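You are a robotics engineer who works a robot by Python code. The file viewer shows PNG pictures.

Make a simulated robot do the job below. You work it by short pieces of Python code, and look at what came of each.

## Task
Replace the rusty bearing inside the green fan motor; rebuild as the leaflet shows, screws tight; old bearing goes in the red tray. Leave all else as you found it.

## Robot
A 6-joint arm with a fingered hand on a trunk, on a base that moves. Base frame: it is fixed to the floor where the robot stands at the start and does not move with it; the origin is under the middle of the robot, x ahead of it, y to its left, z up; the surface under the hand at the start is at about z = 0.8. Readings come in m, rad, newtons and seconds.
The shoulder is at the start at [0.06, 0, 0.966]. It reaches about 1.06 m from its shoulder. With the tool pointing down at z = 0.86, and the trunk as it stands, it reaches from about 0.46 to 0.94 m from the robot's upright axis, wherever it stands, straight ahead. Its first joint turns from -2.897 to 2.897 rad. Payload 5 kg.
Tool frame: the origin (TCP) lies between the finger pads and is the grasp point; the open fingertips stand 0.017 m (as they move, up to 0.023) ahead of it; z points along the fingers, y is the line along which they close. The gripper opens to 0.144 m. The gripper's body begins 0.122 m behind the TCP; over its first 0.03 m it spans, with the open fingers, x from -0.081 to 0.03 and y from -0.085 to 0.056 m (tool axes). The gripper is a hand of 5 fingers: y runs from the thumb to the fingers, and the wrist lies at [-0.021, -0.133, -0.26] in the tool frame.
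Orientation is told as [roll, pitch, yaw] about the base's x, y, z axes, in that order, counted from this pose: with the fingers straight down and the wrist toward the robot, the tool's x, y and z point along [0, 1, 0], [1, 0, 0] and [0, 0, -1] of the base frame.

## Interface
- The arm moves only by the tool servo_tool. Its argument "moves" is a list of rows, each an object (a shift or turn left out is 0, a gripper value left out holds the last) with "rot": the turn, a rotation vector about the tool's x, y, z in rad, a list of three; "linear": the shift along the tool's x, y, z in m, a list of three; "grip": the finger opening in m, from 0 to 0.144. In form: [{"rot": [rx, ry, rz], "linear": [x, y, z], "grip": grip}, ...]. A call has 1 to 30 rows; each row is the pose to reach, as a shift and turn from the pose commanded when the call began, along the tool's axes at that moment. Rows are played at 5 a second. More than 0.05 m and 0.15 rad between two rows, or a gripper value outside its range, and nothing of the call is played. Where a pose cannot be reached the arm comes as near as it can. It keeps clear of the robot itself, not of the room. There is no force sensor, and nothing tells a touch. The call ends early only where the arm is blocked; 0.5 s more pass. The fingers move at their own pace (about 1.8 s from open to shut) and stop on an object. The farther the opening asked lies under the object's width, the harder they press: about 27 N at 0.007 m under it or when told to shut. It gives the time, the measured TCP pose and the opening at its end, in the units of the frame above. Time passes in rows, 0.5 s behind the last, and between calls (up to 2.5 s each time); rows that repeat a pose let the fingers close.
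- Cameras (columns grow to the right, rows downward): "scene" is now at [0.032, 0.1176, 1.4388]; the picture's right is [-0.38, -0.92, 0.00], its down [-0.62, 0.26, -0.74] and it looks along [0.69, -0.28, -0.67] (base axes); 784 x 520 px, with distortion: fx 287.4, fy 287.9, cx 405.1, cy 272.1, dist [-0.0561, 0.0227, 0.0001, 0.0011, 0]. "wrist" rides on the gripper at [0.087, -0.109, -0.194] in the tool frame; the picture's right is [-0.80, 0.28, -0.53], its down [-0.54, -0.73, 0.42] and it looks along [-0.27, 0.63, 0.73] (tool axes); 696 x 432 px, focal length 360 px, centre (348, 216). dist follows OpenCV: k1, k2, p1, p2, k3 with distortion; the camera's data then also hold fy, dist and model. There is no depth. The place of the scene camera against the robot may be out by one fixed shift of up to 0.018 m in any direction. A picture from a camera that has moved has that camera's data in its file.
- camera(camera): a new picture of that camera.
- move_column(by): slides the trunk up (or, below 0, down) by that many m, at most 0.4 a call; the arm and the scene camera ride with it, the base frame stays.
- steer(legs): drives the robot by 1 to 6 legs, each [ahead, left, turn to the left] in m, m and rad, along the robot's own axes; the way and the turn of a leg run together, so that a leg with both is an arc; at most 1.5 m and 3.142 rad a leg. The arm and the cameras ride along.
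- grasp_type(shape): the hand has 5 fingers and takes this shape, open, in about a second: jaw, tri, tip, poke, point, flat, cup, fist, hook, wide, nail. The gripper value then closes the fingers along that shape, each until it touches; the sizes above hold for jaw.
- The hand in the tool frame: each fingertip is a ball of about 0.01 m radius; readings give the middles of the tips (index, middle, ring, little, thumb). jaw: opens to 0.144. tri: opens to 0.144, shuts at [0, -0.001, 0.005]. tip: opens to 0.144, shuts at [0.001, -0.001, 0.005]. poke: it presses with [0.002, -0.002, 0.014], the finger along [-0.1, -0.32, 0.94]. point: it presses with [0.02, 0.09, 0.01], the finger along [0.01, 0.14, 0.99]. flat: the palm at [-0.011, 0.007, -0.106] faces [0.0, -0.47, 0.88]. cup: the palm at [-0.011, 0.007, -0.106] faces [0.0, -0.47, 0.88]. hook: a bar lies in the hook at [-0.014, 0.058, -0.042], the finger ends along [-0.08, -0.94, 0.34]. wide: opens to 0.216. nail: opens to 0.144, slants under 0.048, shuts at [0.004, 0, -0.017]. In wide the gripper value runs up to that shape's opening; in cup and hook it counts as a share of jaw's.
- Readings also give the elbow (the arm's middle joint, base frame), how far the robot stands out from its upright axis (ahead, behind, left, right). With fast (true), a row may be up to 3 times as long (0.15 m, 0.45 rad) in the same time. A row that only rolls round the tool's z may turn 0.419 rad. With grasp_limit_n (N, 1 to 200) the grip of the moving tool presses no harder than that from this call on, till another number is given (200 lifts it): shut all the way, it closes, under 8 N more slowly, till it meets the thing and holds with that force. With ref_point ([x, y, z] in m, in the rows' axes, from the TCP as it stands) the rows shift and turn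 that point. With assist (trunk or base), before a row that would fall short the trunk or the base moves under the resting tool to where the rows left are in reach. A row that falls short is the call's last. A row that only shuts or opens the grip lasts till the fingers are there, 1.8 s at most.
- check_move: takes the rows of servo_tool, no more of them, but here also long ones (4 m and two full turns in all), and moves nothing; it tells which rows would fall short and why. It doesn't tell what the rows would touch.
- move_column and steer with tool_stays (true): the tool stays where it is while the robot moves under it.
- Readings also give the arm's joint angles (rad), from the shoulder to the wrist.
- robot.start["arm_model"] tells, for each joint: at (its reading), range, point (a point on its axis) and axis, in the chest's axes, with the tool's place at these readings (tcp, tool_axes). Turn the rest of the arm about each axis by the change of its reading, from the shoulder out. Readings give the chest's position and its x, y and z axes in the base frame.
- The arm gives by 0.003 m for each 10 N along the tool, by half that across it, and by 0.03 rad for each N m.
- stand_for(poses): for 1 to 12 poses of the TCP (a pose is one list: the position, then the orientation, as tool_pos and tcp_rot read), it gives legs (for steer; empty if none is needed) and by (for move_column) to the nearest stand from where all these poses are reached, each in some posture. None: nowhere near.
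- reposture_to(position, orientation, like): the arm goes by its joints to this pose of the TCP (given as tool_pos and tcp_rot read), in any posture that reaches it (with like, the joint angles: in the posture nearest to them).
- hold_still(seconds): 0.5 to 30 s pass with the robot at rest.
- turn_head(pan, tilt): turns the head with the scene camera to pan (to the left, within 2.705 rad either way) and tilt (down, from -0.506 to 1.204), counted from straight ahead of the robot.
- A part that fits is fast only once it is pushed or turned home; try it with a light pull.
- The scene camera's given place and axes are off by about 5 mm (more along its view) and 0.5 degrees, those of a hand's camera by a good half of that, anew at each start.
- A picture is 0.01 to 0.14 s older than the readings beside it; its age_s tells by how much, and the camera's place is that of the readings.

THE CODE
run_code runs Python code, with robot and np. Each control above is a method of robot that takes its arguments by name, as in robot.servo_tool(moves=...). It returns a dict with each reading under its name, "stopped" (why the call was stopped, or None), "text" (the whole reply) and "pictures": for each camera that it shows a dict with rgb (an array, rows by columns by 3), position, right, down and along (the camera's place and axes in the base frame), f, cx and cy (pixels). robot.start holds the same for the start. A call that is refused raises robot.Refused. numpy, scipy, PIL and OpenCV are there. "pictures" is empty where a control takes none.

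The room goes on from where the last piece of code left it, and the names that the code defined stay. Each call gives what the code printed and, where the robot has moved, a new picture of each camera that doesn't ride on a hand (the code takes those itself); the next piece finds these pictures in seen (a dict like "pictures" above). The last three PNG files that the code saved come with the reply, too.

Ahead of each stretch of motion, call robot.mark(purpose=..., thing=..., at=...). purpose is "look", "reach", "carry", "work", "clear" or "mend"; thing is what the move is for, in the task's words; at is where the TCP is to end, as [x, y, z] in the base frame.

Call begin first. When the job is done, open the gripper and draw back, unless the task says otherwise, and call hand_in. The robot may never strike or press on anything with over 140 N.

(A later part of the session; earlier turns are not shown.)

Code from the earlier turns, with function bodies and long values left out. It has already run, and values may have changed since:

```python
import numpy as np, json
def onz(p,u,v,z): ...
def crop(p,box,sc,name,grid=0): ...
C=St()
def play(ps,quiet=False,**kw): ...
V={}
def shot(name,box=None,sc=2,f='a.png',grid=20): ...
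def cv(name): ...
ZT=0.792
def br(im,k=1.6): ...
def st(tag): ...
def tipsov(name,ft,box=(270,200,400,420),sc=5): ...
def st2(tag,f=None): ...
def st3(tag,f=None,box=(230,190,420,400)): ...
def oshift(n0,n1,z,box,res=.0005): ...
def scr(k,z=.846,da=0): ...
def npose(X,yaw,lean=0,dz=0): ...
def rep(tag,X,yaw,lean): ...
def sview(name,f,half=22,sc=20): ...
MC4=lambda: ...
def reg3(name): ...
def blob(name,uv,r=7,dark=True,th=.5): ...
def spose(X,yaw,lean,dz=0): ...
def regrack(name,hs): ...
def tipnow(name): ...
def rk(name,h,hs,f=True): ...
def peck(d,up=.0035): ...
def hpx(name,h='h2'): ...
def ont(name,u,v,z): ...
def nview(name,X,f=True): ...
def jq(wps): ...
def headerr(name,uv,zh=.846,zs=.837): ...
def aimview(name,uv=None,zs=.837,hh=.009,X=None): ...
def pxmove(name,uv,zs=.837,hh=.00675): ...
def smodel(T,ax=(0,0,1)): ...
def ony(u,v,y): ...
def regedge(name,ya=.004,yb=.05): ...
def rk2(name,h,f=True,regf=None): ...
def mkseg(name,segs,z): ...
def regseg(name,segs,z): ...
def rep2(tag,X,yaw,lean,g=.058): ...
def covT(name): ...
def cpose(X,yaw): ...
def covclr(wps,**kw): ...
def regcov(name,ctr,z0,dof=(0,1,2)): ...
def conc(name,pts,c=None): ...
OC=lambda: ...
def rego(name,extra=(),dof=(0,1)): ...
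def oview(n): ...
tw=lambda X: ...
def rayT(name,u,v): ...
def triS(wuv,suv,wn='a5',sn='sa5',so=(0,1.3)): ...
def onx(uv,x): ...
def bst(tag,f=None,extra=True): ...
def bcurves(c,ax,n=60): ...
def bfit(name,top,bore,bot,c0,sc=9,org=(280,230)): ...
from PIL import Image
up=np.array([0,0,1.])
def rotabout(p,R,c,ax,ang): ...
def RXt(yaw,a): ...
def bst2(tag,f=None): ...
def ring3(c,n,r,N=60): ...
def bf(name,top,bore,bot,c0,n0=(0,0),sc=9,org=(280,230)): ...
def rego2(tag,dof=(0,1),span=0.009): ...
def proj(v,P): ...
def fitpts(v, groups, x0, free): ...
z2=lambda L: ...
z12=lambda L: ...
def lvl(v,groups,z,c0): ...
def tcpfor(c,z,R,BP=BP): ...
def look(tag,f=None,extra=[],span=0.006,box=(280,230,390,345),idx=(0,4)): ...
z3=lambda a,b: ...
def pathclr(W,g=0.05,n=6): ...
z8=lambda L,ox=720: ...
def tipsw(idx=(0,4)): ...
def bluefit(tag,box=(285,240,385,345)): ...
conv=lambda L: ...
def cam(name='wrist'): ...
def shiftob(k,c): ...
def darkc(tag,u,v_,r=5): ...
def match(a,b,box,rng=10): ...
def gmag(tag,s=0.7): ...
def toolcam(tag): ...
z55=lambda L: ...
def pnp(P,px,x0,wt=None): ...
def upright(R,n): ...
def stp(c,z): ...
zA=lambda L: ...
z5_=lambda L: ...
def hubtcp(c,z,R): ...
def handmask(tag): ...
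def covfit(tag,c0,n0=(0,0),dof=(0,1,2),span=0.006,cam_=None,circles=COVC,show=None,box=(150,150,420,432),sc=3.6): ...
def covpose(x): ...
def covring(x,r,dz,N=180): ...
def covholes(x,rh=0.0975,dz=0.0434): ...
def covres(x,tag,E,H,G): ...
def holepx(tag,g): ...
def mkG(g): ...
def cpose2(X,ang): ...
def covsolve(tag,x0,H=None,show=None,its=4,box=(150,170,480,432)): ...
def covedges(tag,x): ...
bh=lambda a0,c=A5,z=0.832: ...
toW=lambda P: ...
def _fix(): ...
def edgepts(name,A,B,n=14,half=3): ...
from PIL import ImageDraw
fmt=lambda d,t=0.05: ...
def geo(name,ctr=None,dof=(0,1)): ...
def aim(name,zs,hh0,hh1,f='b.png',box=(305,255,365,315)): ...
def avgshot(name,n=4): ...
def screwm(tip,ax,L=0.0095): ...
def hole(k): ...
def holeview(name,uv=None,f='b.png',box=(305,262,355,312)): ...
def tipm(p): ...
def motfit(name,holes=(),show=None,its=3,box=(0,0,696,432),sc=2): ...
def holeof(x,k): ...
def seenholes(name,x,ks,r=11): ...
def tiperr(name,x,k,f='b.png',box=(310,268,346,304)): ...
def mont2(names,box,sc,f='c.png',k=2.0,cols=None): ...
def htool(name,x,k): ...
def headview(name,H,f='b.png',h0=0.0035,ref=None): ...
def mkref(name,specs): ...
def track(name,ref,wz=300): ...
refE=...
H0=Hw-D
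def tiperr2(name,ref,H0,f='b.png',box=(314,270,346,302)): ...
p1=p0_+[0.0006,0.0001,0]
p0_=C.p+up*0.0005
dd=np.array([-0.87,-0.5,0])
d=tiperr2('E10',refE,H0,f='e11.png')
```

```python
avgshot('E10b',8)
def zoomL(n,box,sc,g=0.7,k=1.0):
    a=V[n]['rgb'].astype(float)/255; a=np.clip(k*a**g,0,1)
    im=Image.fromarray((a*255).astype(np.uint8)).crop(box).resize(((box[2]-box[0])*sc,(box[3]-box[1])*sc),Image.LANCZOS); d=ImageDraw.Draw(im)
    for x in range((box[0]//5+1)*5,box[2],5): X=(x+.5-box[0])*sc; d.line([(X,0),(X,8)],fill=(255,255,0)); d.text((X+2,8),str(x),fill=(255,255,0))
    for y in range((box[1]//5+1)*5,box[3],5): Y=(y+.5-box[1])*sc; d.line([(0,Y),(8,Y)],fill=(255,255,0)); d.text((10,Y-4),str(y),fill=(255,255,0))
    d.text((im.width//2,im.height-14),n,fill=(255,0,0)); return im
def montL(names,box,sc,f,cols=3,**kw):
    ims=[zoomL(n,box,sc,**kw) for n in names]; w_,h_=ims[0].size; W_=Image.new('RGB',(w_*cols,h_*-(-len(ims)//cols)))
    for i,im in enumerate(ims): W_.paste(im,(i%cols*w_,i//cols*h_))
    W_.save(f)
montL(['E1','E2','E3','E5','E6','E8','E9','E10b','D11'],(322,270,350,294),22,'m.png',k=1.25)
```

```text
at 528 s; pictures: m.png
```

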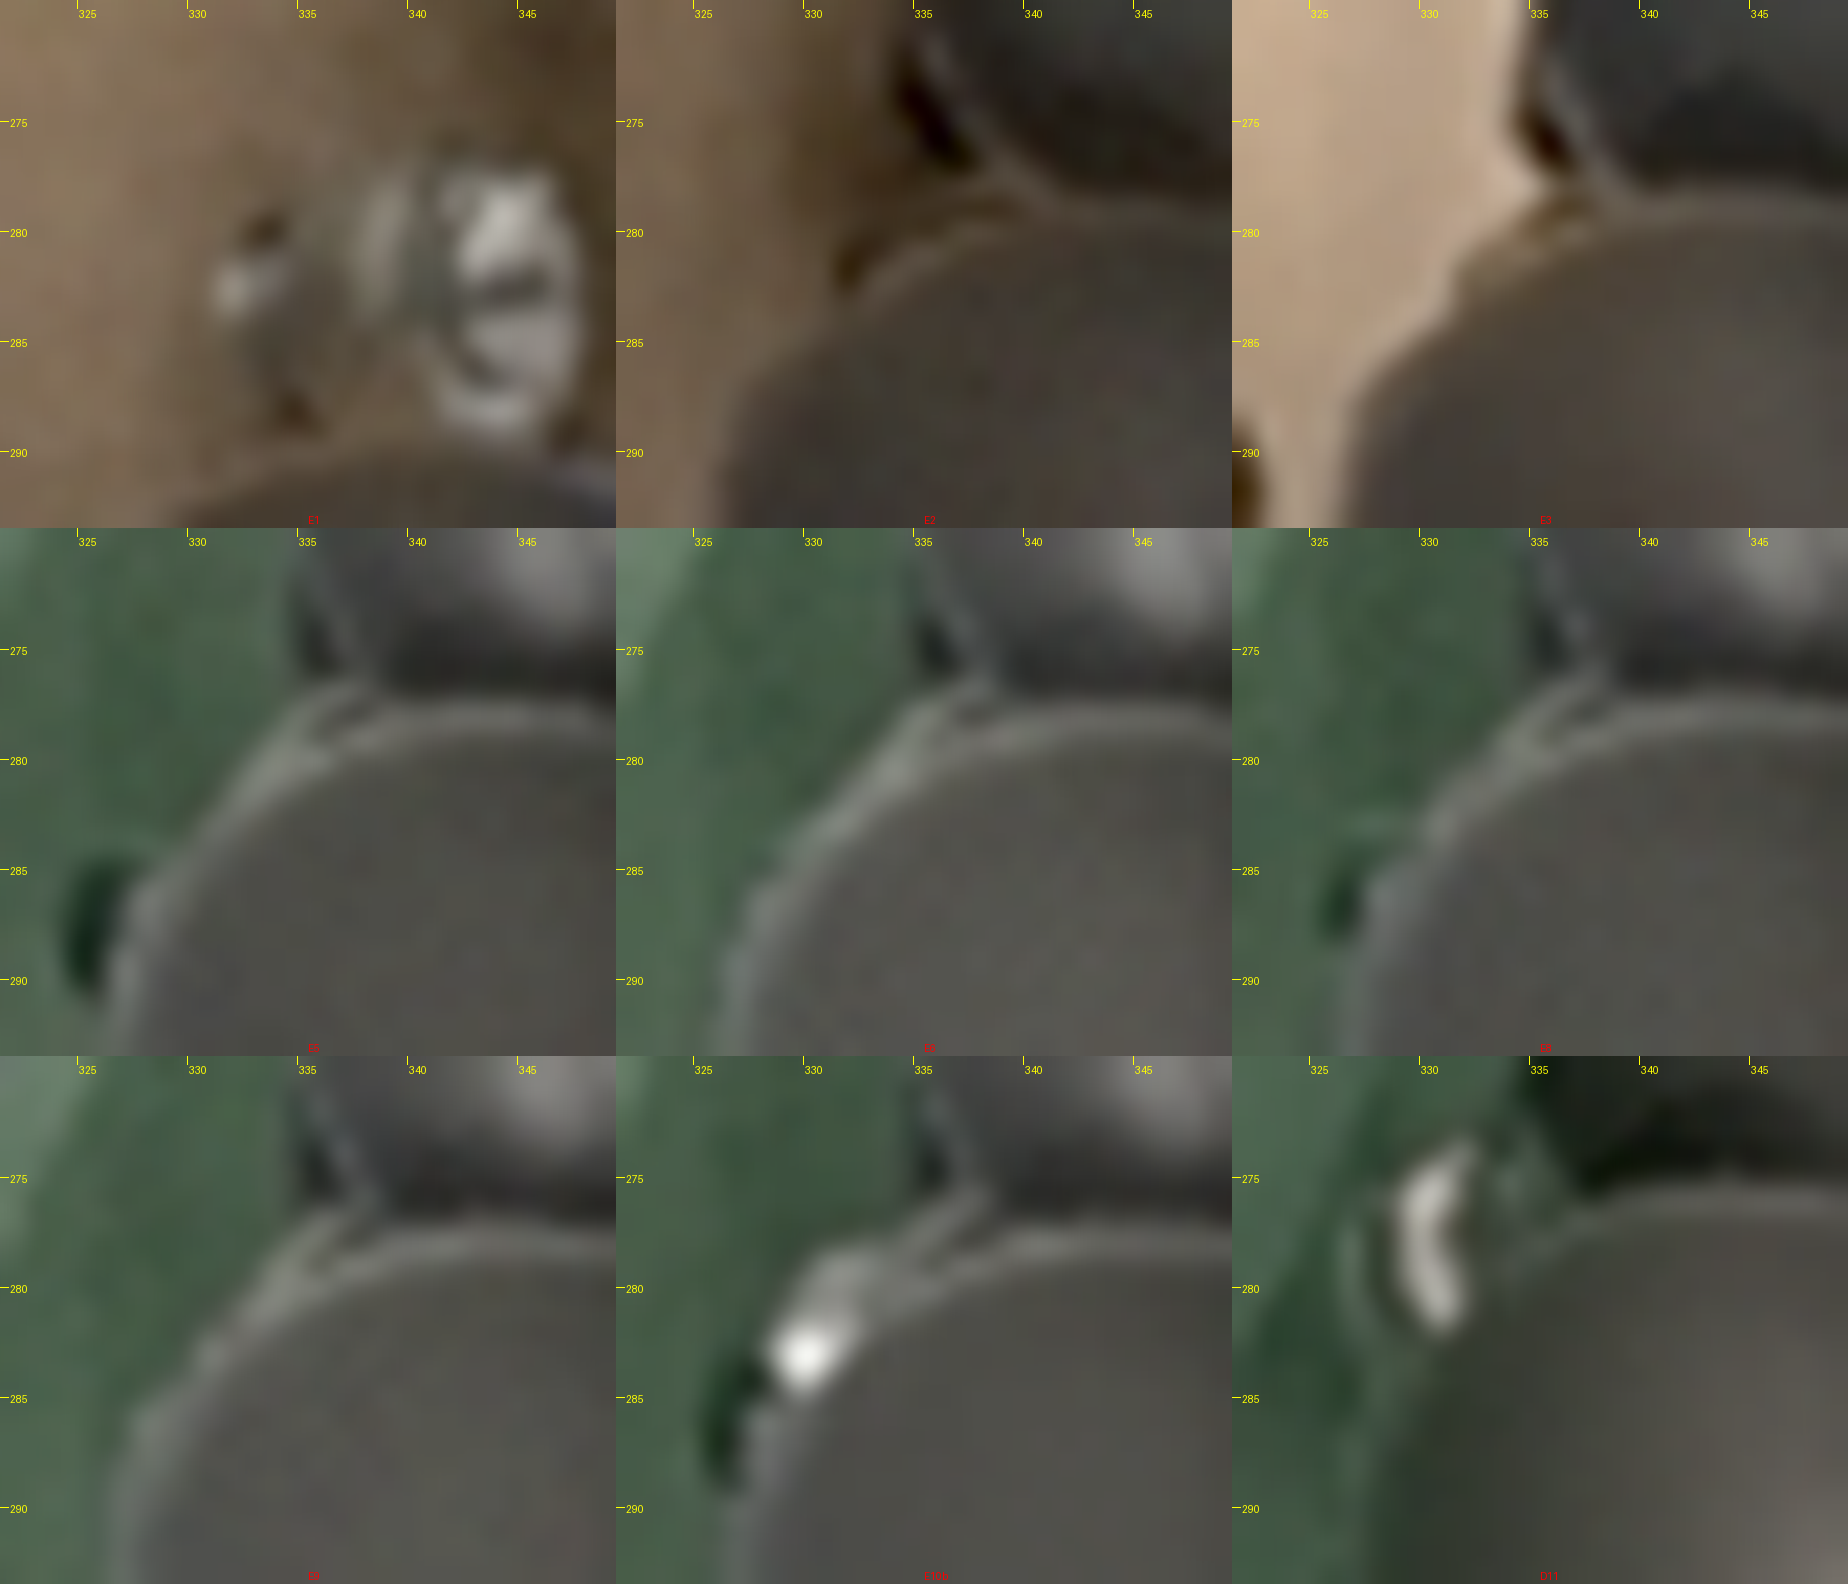

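View /workdir/runs/start0/m.png

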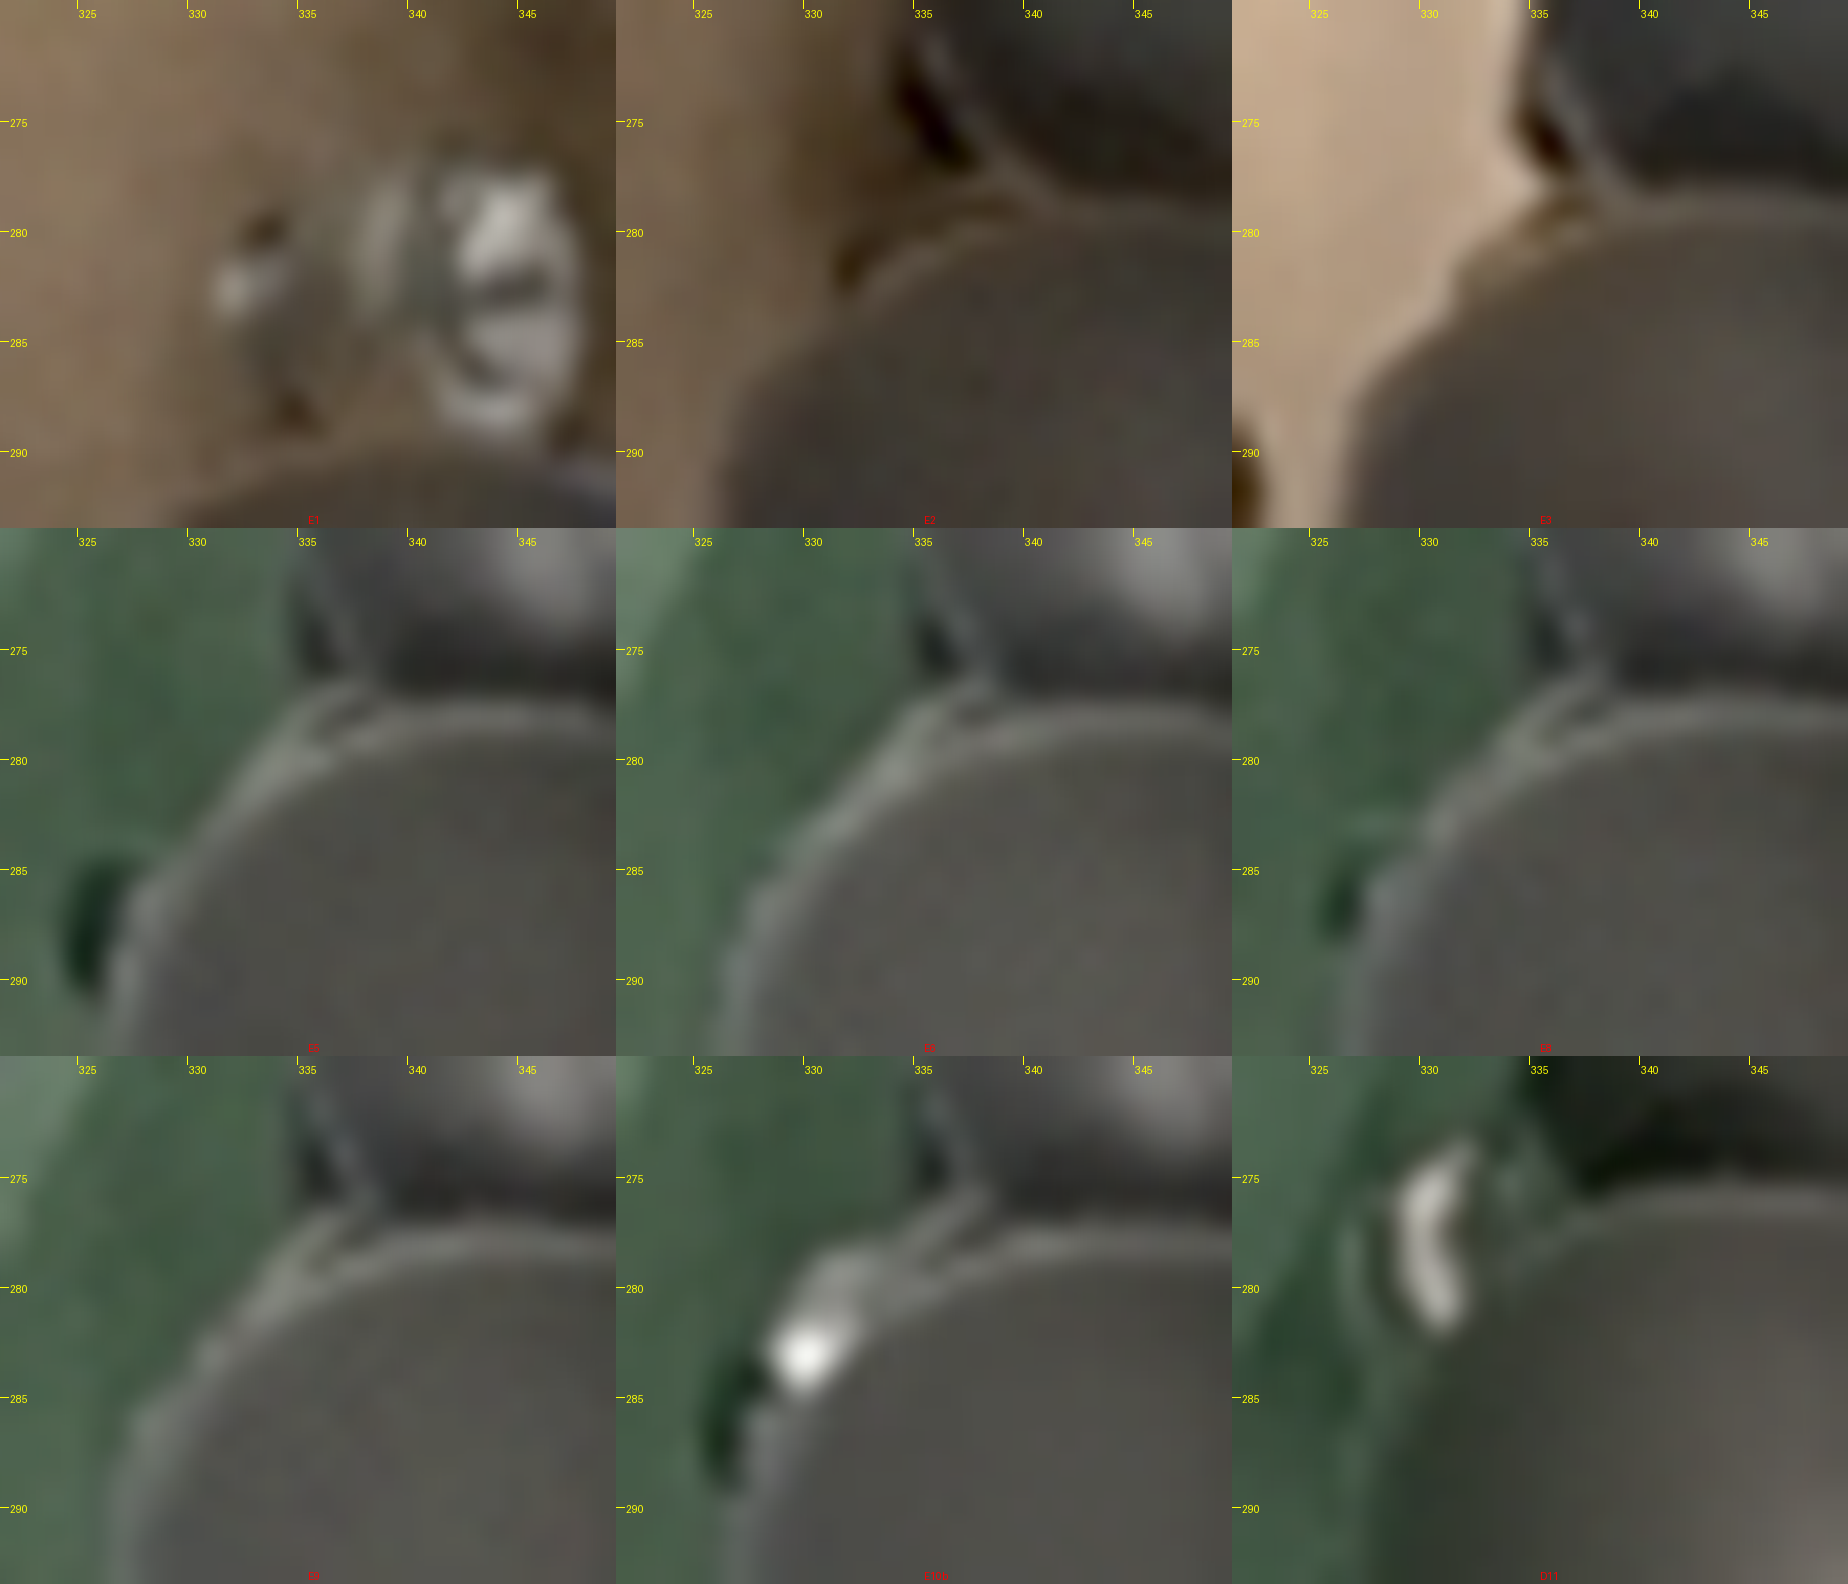

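```python
p0_=C.p.copy(); dd=np.array([-0.0018,0.0031,0])
play([(p0_+up*0.0015,C.R,0.0),(p0_+up*0.003,C.R,0.0),(p0_+up*0.0032+dd*0.5,C.R,0.0),(p0_+up*0.0032+dd,C.R,0.0)])
shot('E11',f=None); d=tiperr2('E11',refE,H0,f='e12.png'); print('e',-d[2]*1000-C.p[2]*1000)
montL(['E10b','E11'],(320,270,348,294),26,'m.png',cols=2,k=1.25)
```

```text
t 529.2 pos [ 0.8779 -0.0384  0.8446] rot [-0.043, -0.001, -0.812] w 0.0004 err mm [ 0.4 -0.9  2. ] mrad [-2.8  1.5 -2. ] 
E11 D [ 0.6  0.4 -0.3] rms 0.17 [67, 32, 26]
hole-tip [ 2.9 -2.6 -1.3] hole px [[330.1 283.5]] 0.0004 [[5.2, 9.1, -16.0], [2.3, -12.4, -19.0]]
e -841.3370679200958
at 529 s; pictures: scene, e12.png, m.png
```

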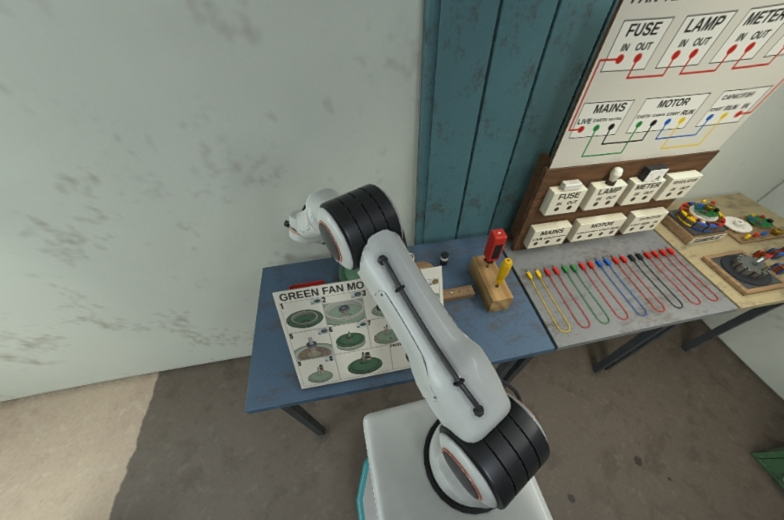

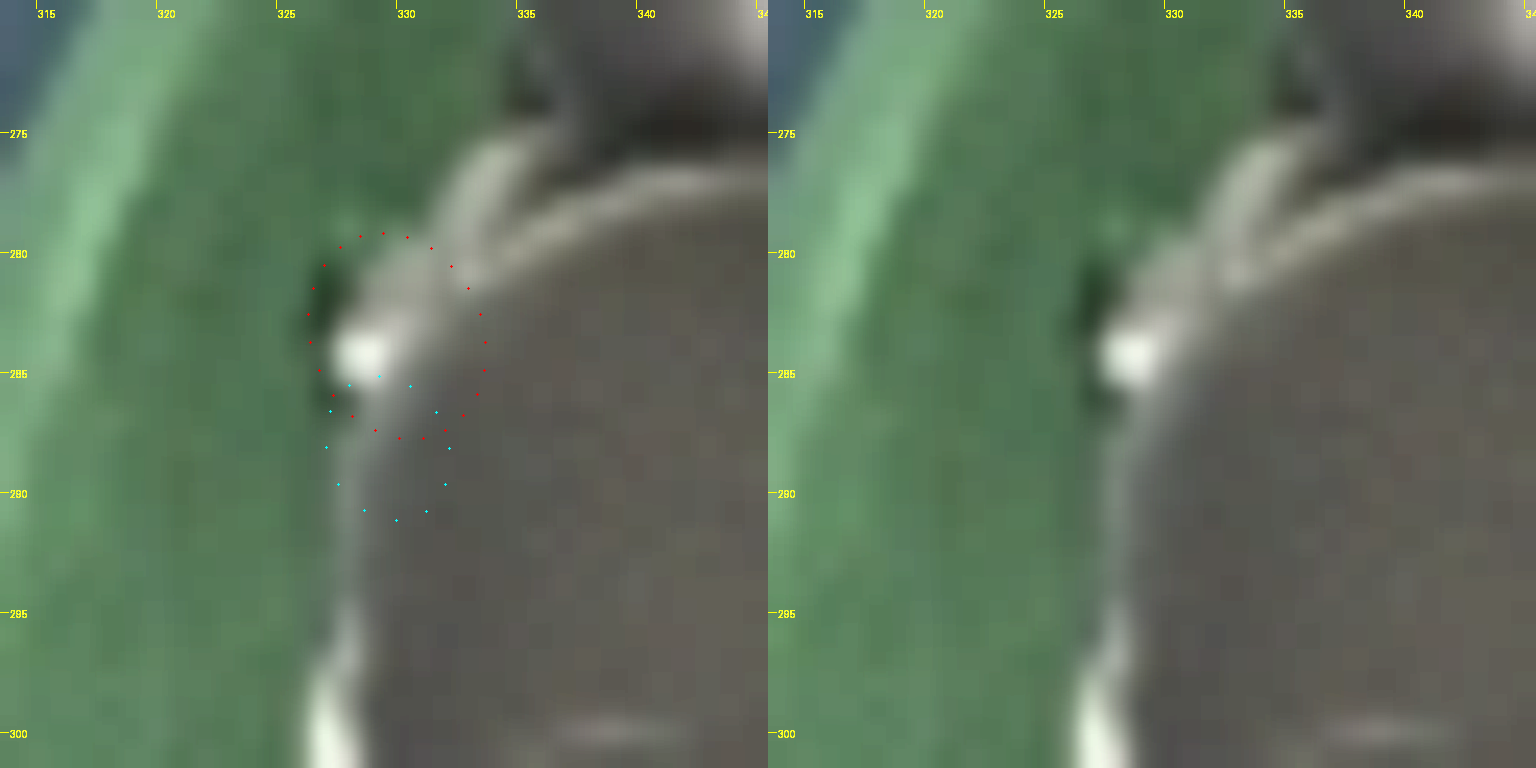

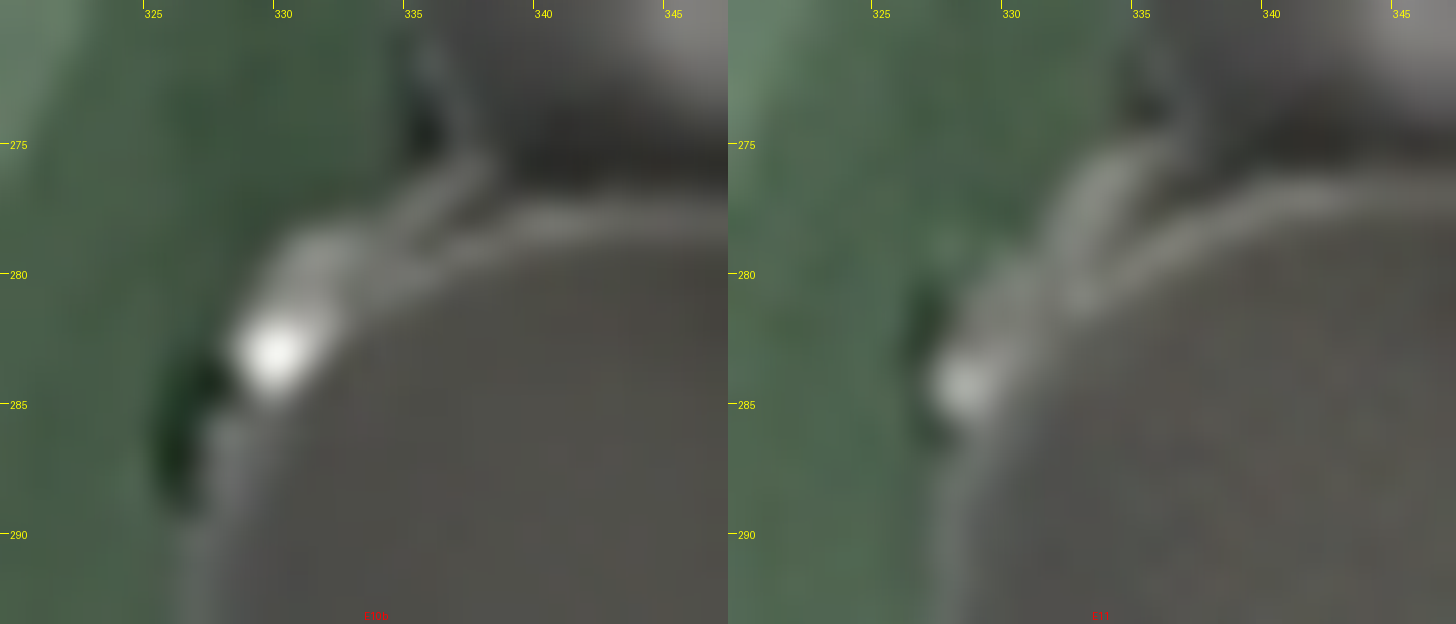

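```python
p1=C.p+[0.0001,-0.0002,0]
play([(p1-up*dz,C.R,0.0) for dz in (0.001,0.002,0.003,0.004)])
shot('E12',f=None); d=tiperr2('E12',refE,H0,f='e13.png'); print('e',-d[2]*1000-C.p[2]*1000)
```

```text
t 530.4 pos [ 0.8772 -0.0387  0.8392] rot [-0.043, -0.001, -0.812] w 0.0 err mm [-0.4 -1.   0.6] mrad [-2.8  1.5 -2. ] 
E12 D [ 0.7 -0.1 -0.5] rms 0.13 [61, 29, 26]
hole-tip [ 2.7 -3.2  3.4] hole px [[334.7 281.7]] 0.0 [[4.6, 6.9, -16.0], [3.4, -10.5, -19.3]]
e -841.9851391251414
at 530 s; pictures: scene, e13.png
```

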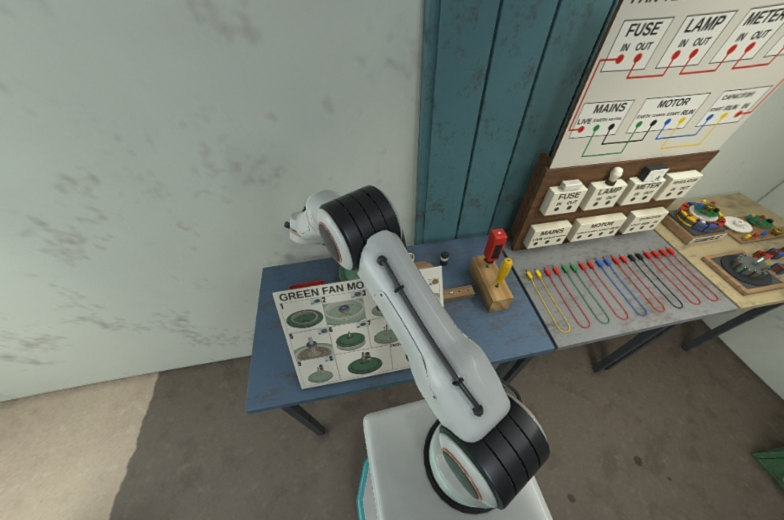

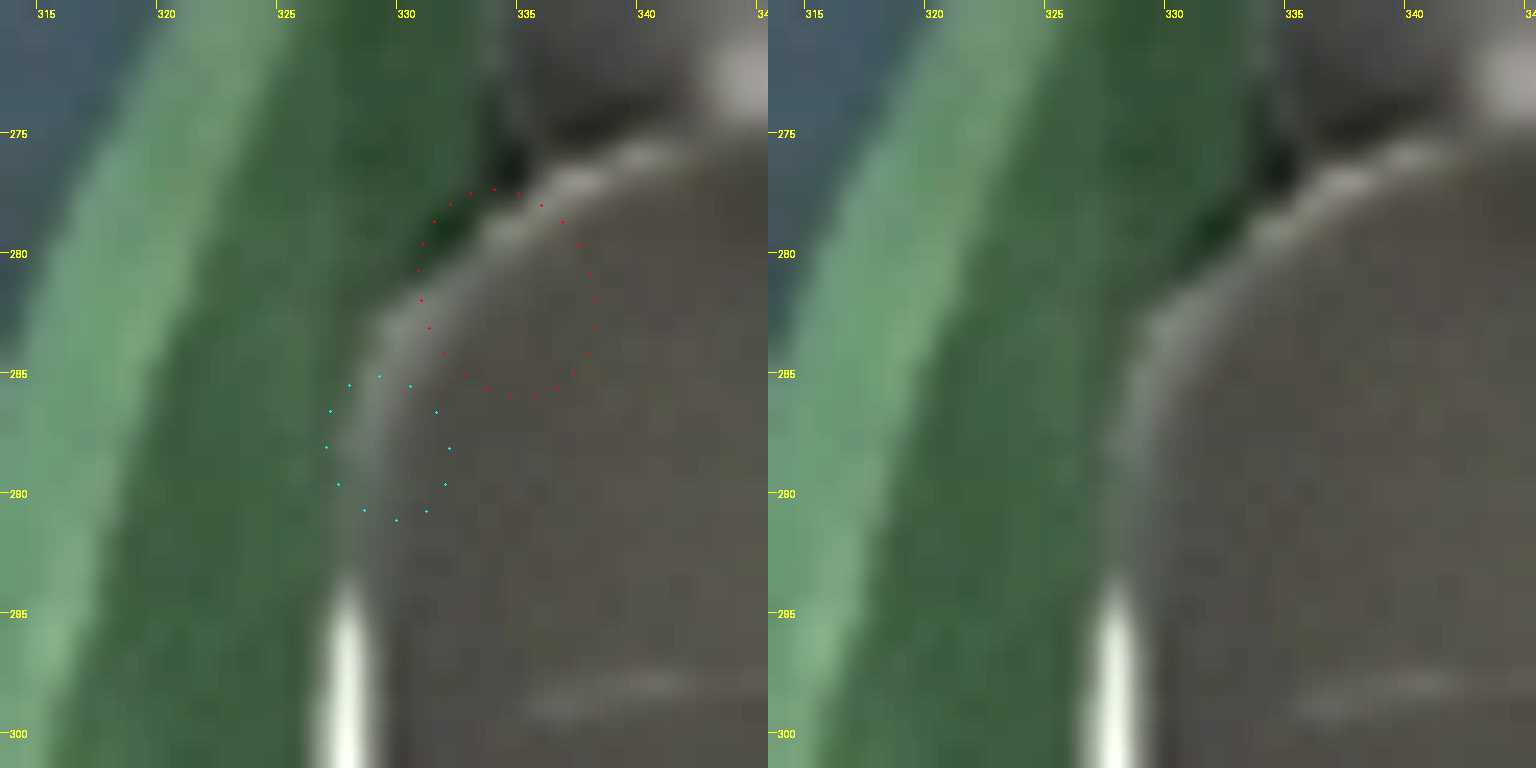

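```python
montL(['E11','E12'],(300,240,400,340),9,'m.png',cols=2,k=1.3)
```

```text
at 530 s; pictures: m.png
```

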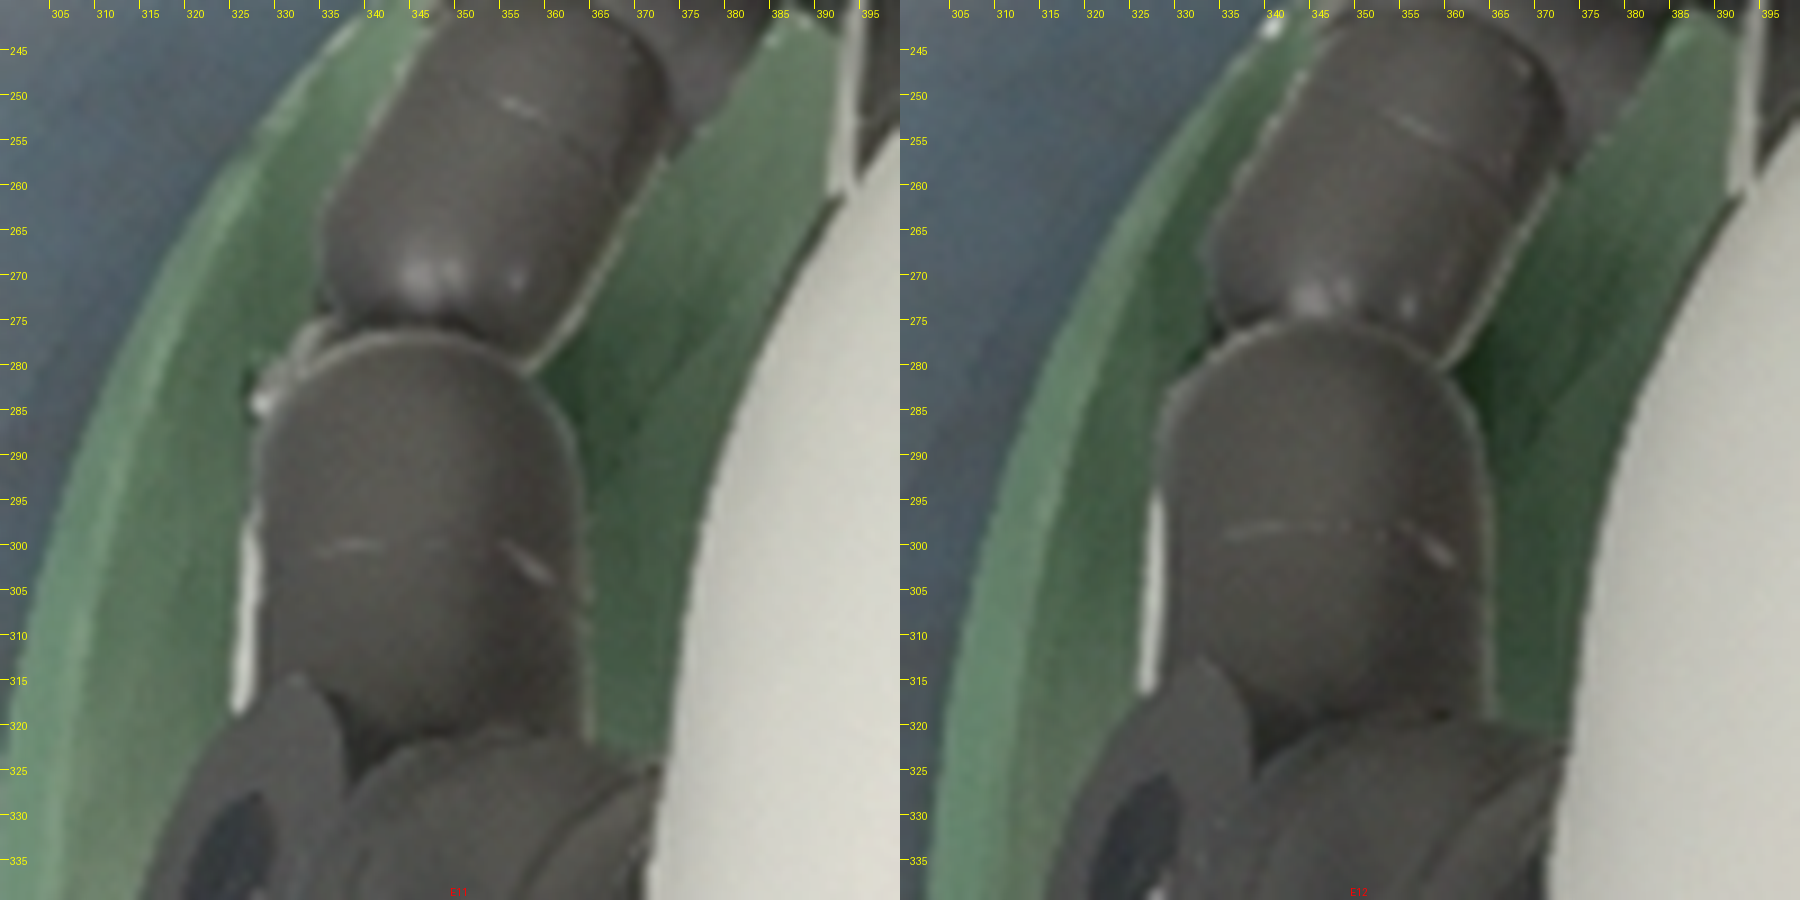

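```python
robot.mark(purpose='clear',thing='screw',at=(C.p+up*0.01).round(4).tolist())
p1=C.p.copy()
play([(p1,C.R,0.006),(p1,C.R,0.012),(p1,C.R,0.018),(p1,C.R,0.018)])
shot('E13',f=None); D=track('E13',refE); headview('E13',H0+D,f='e14.png',ref='e1')
```

```text
t 532.1 pos [ 0.8771 -0.0388  0.8392] rot [-0.043, -0.001, -0.812] w 0.0155 err mm [-0.5 -1.1  0.6] mrad [-2.8  1.5 -2. ] 
E13 D [ 0.8  0.  -0.5] rms 0.14 [62, 31, 26]
at 532 s; pictures: scene
```

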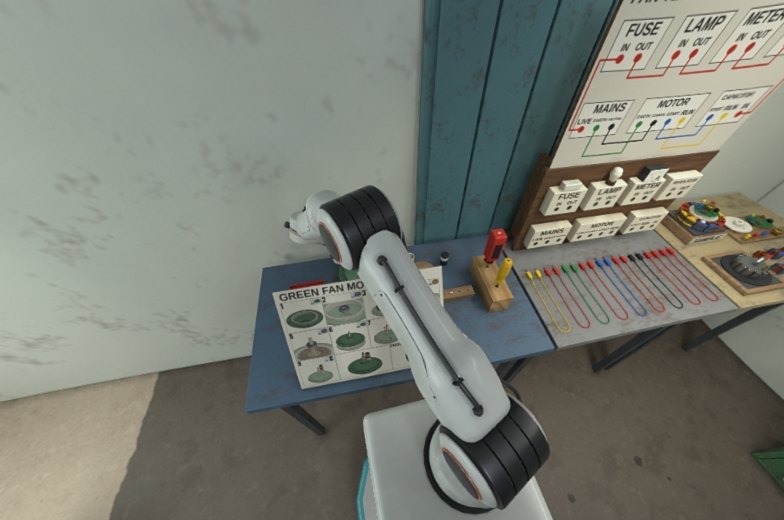

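View /workdir/runs/start0/e14.png

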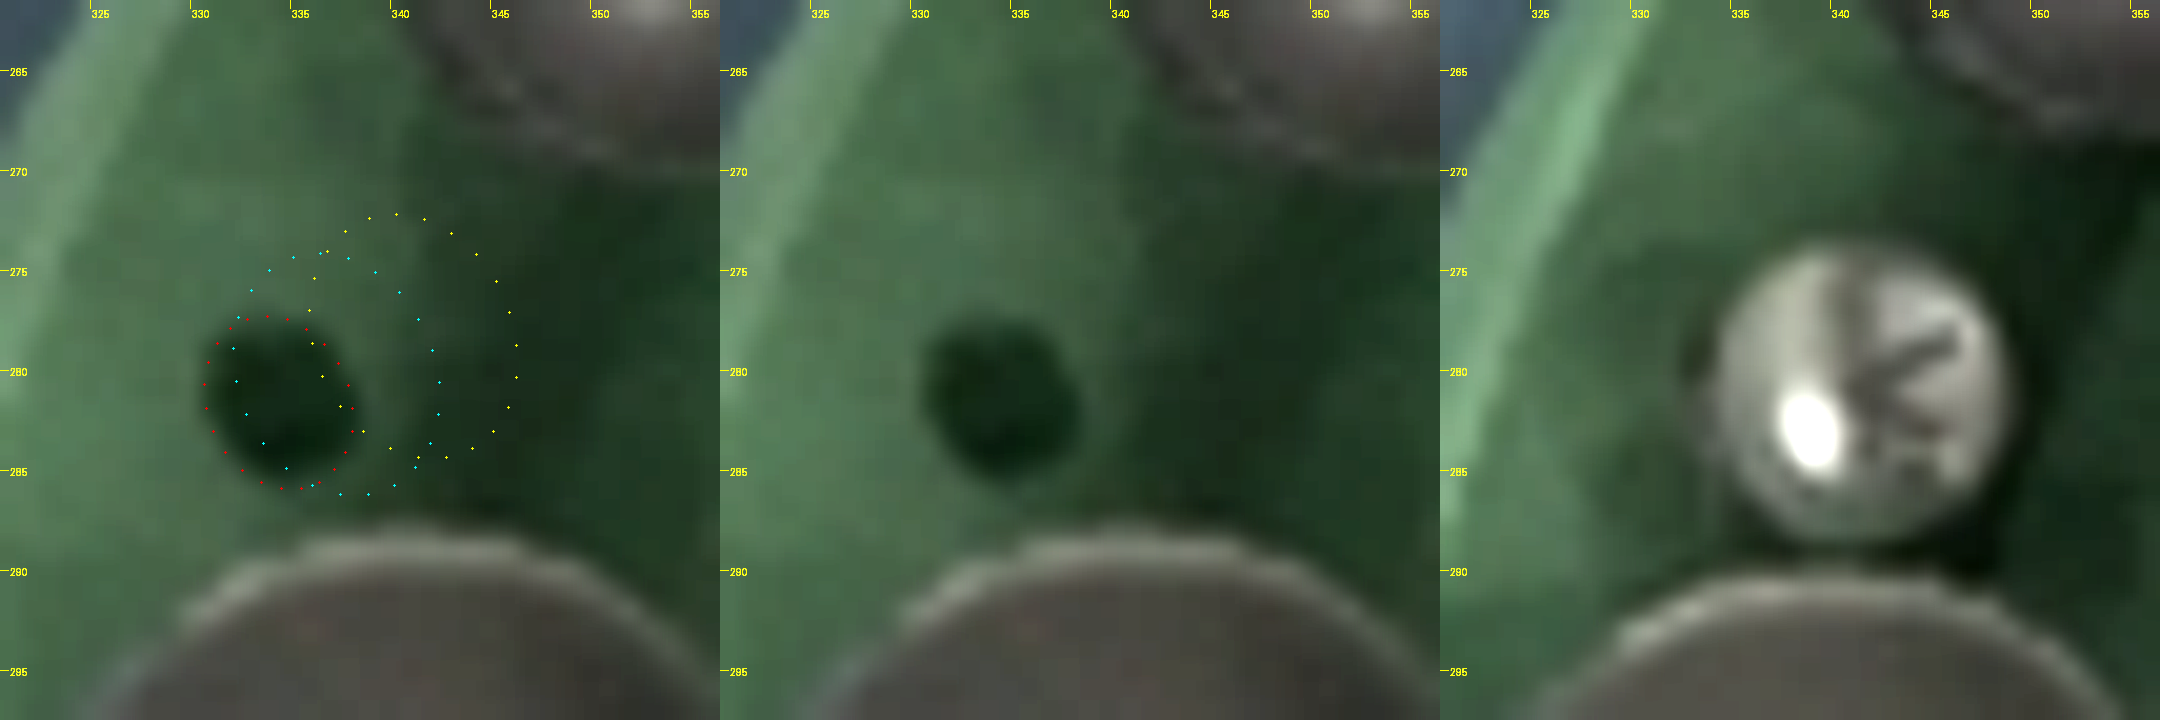

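```python
br(crop(V['E13'],(0,0,696,432),2.2,None,50),1.7).save('f1.png')
br(crop(V['E11'],(0,0,696,432),2.2,None,50),1.7).save('f2.png')
dd=np.abs(V['E13']['rgb'].astype(int)-V['E12']['rgb'].astype(int)).max(2)
Image.fromarray(np.clip(dd*5,0,255).astype(np.uint8)).resize((1392,864)).save('f3.png')
```

```text
at 532 s; pictures: f1.png, f2.png, f3.png
```

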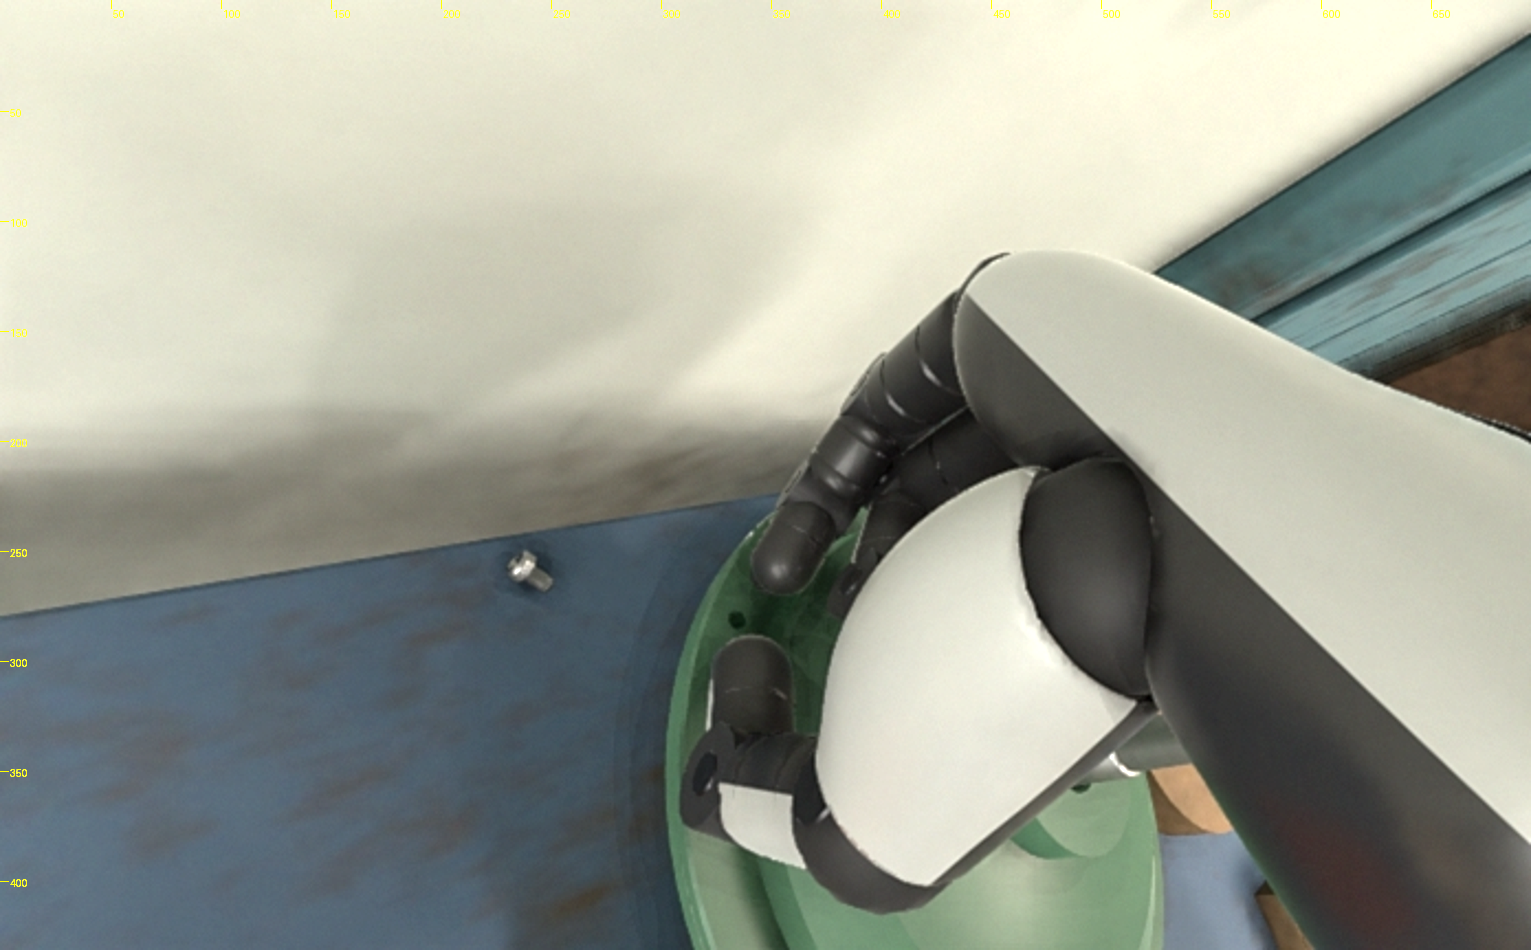

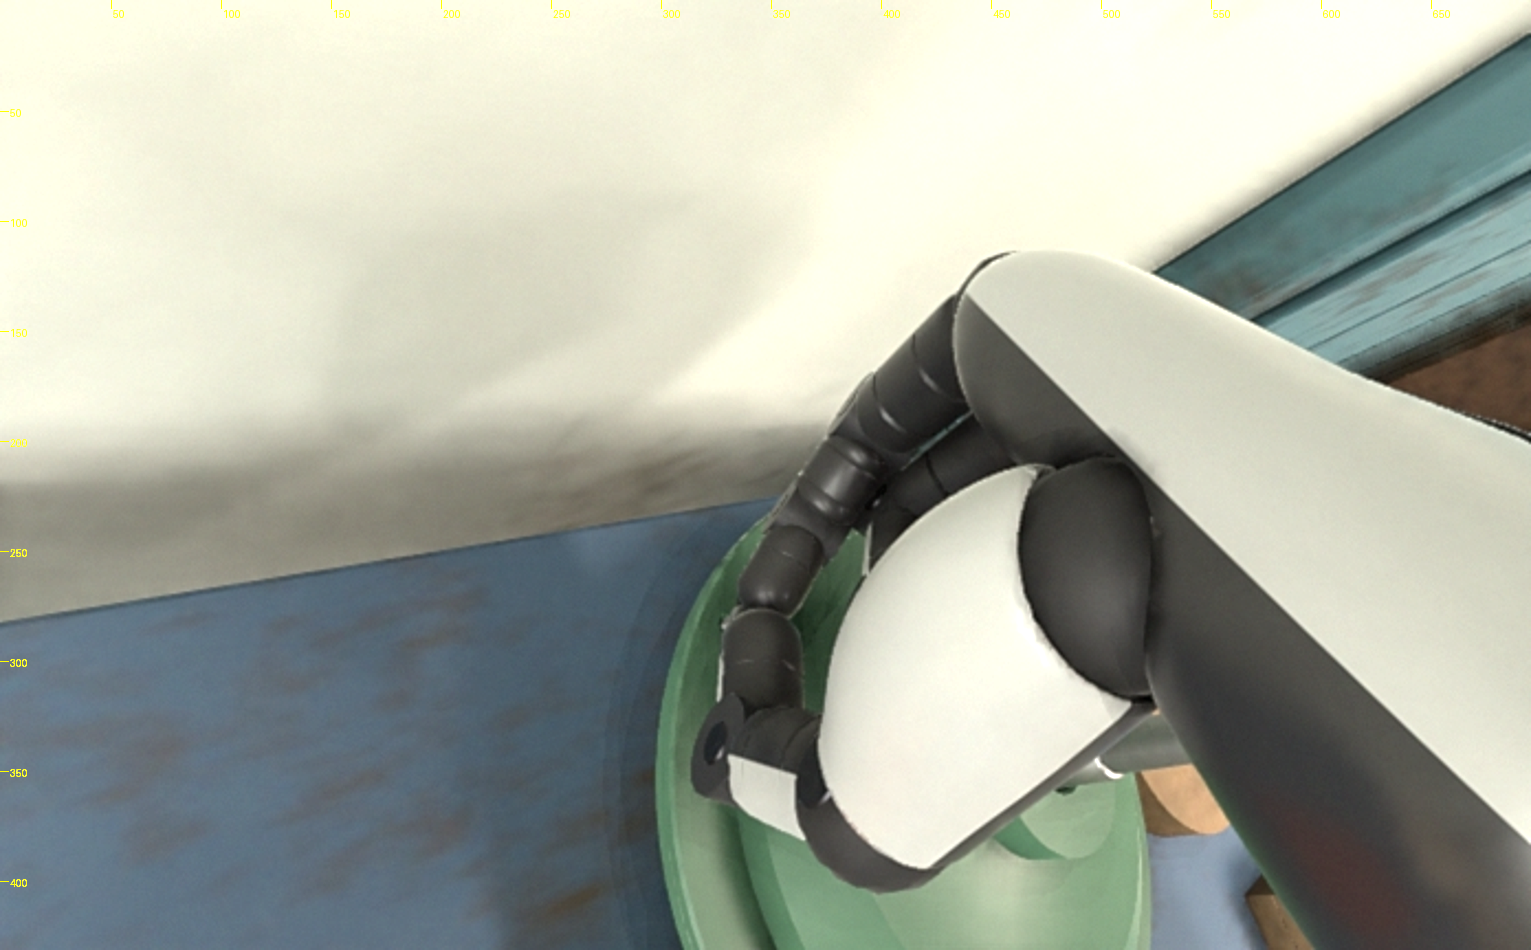

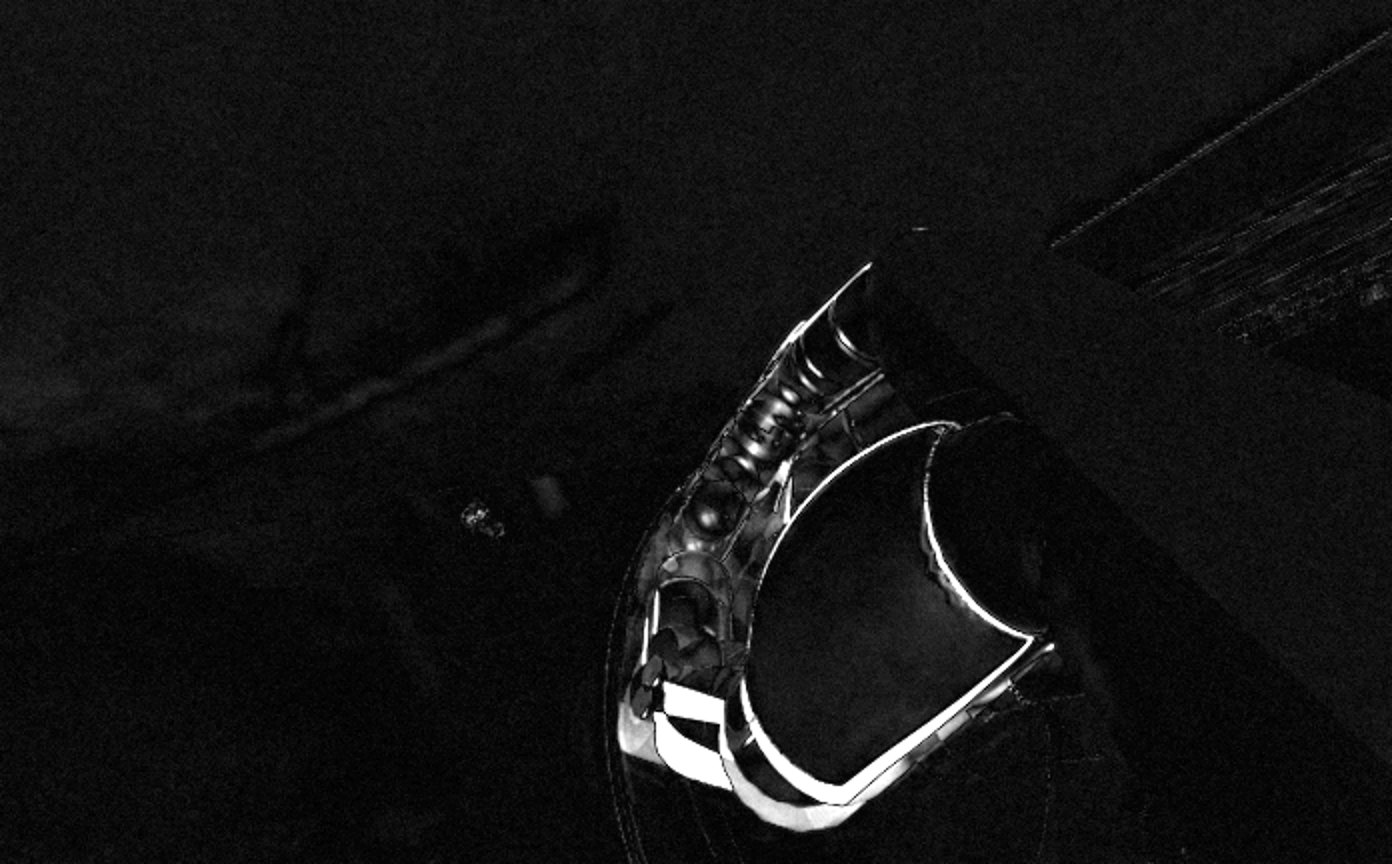

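```python
avgshot('E14',8)
montL(['E12','E14'],(222,238,262,278),22,'m2.png',cols=2,k=1.3)
v=cv('E14')
for u in [(0,279),(100,263),(200,248),(300,232.5),(340,226)]: print(onz(v,*u,ZT).round(4))
print(onz(v,237,257,ZT+0.004),onz(v,248,264,ZT+0.0025))
```

```text
[0.9392 0.1196 0.7993]
[0.9376 0.0796 0.7993]
[0.9349 0.0256 0.7993]
[ 0.9313 -0.0517  0.7993]
[ 0.9297 -0.0928  0.7993]
[0.9225 0.0054 0.8033] [ 0.9164 -0.0011  0.8018]
at 532 s; pictures: m2.png
```

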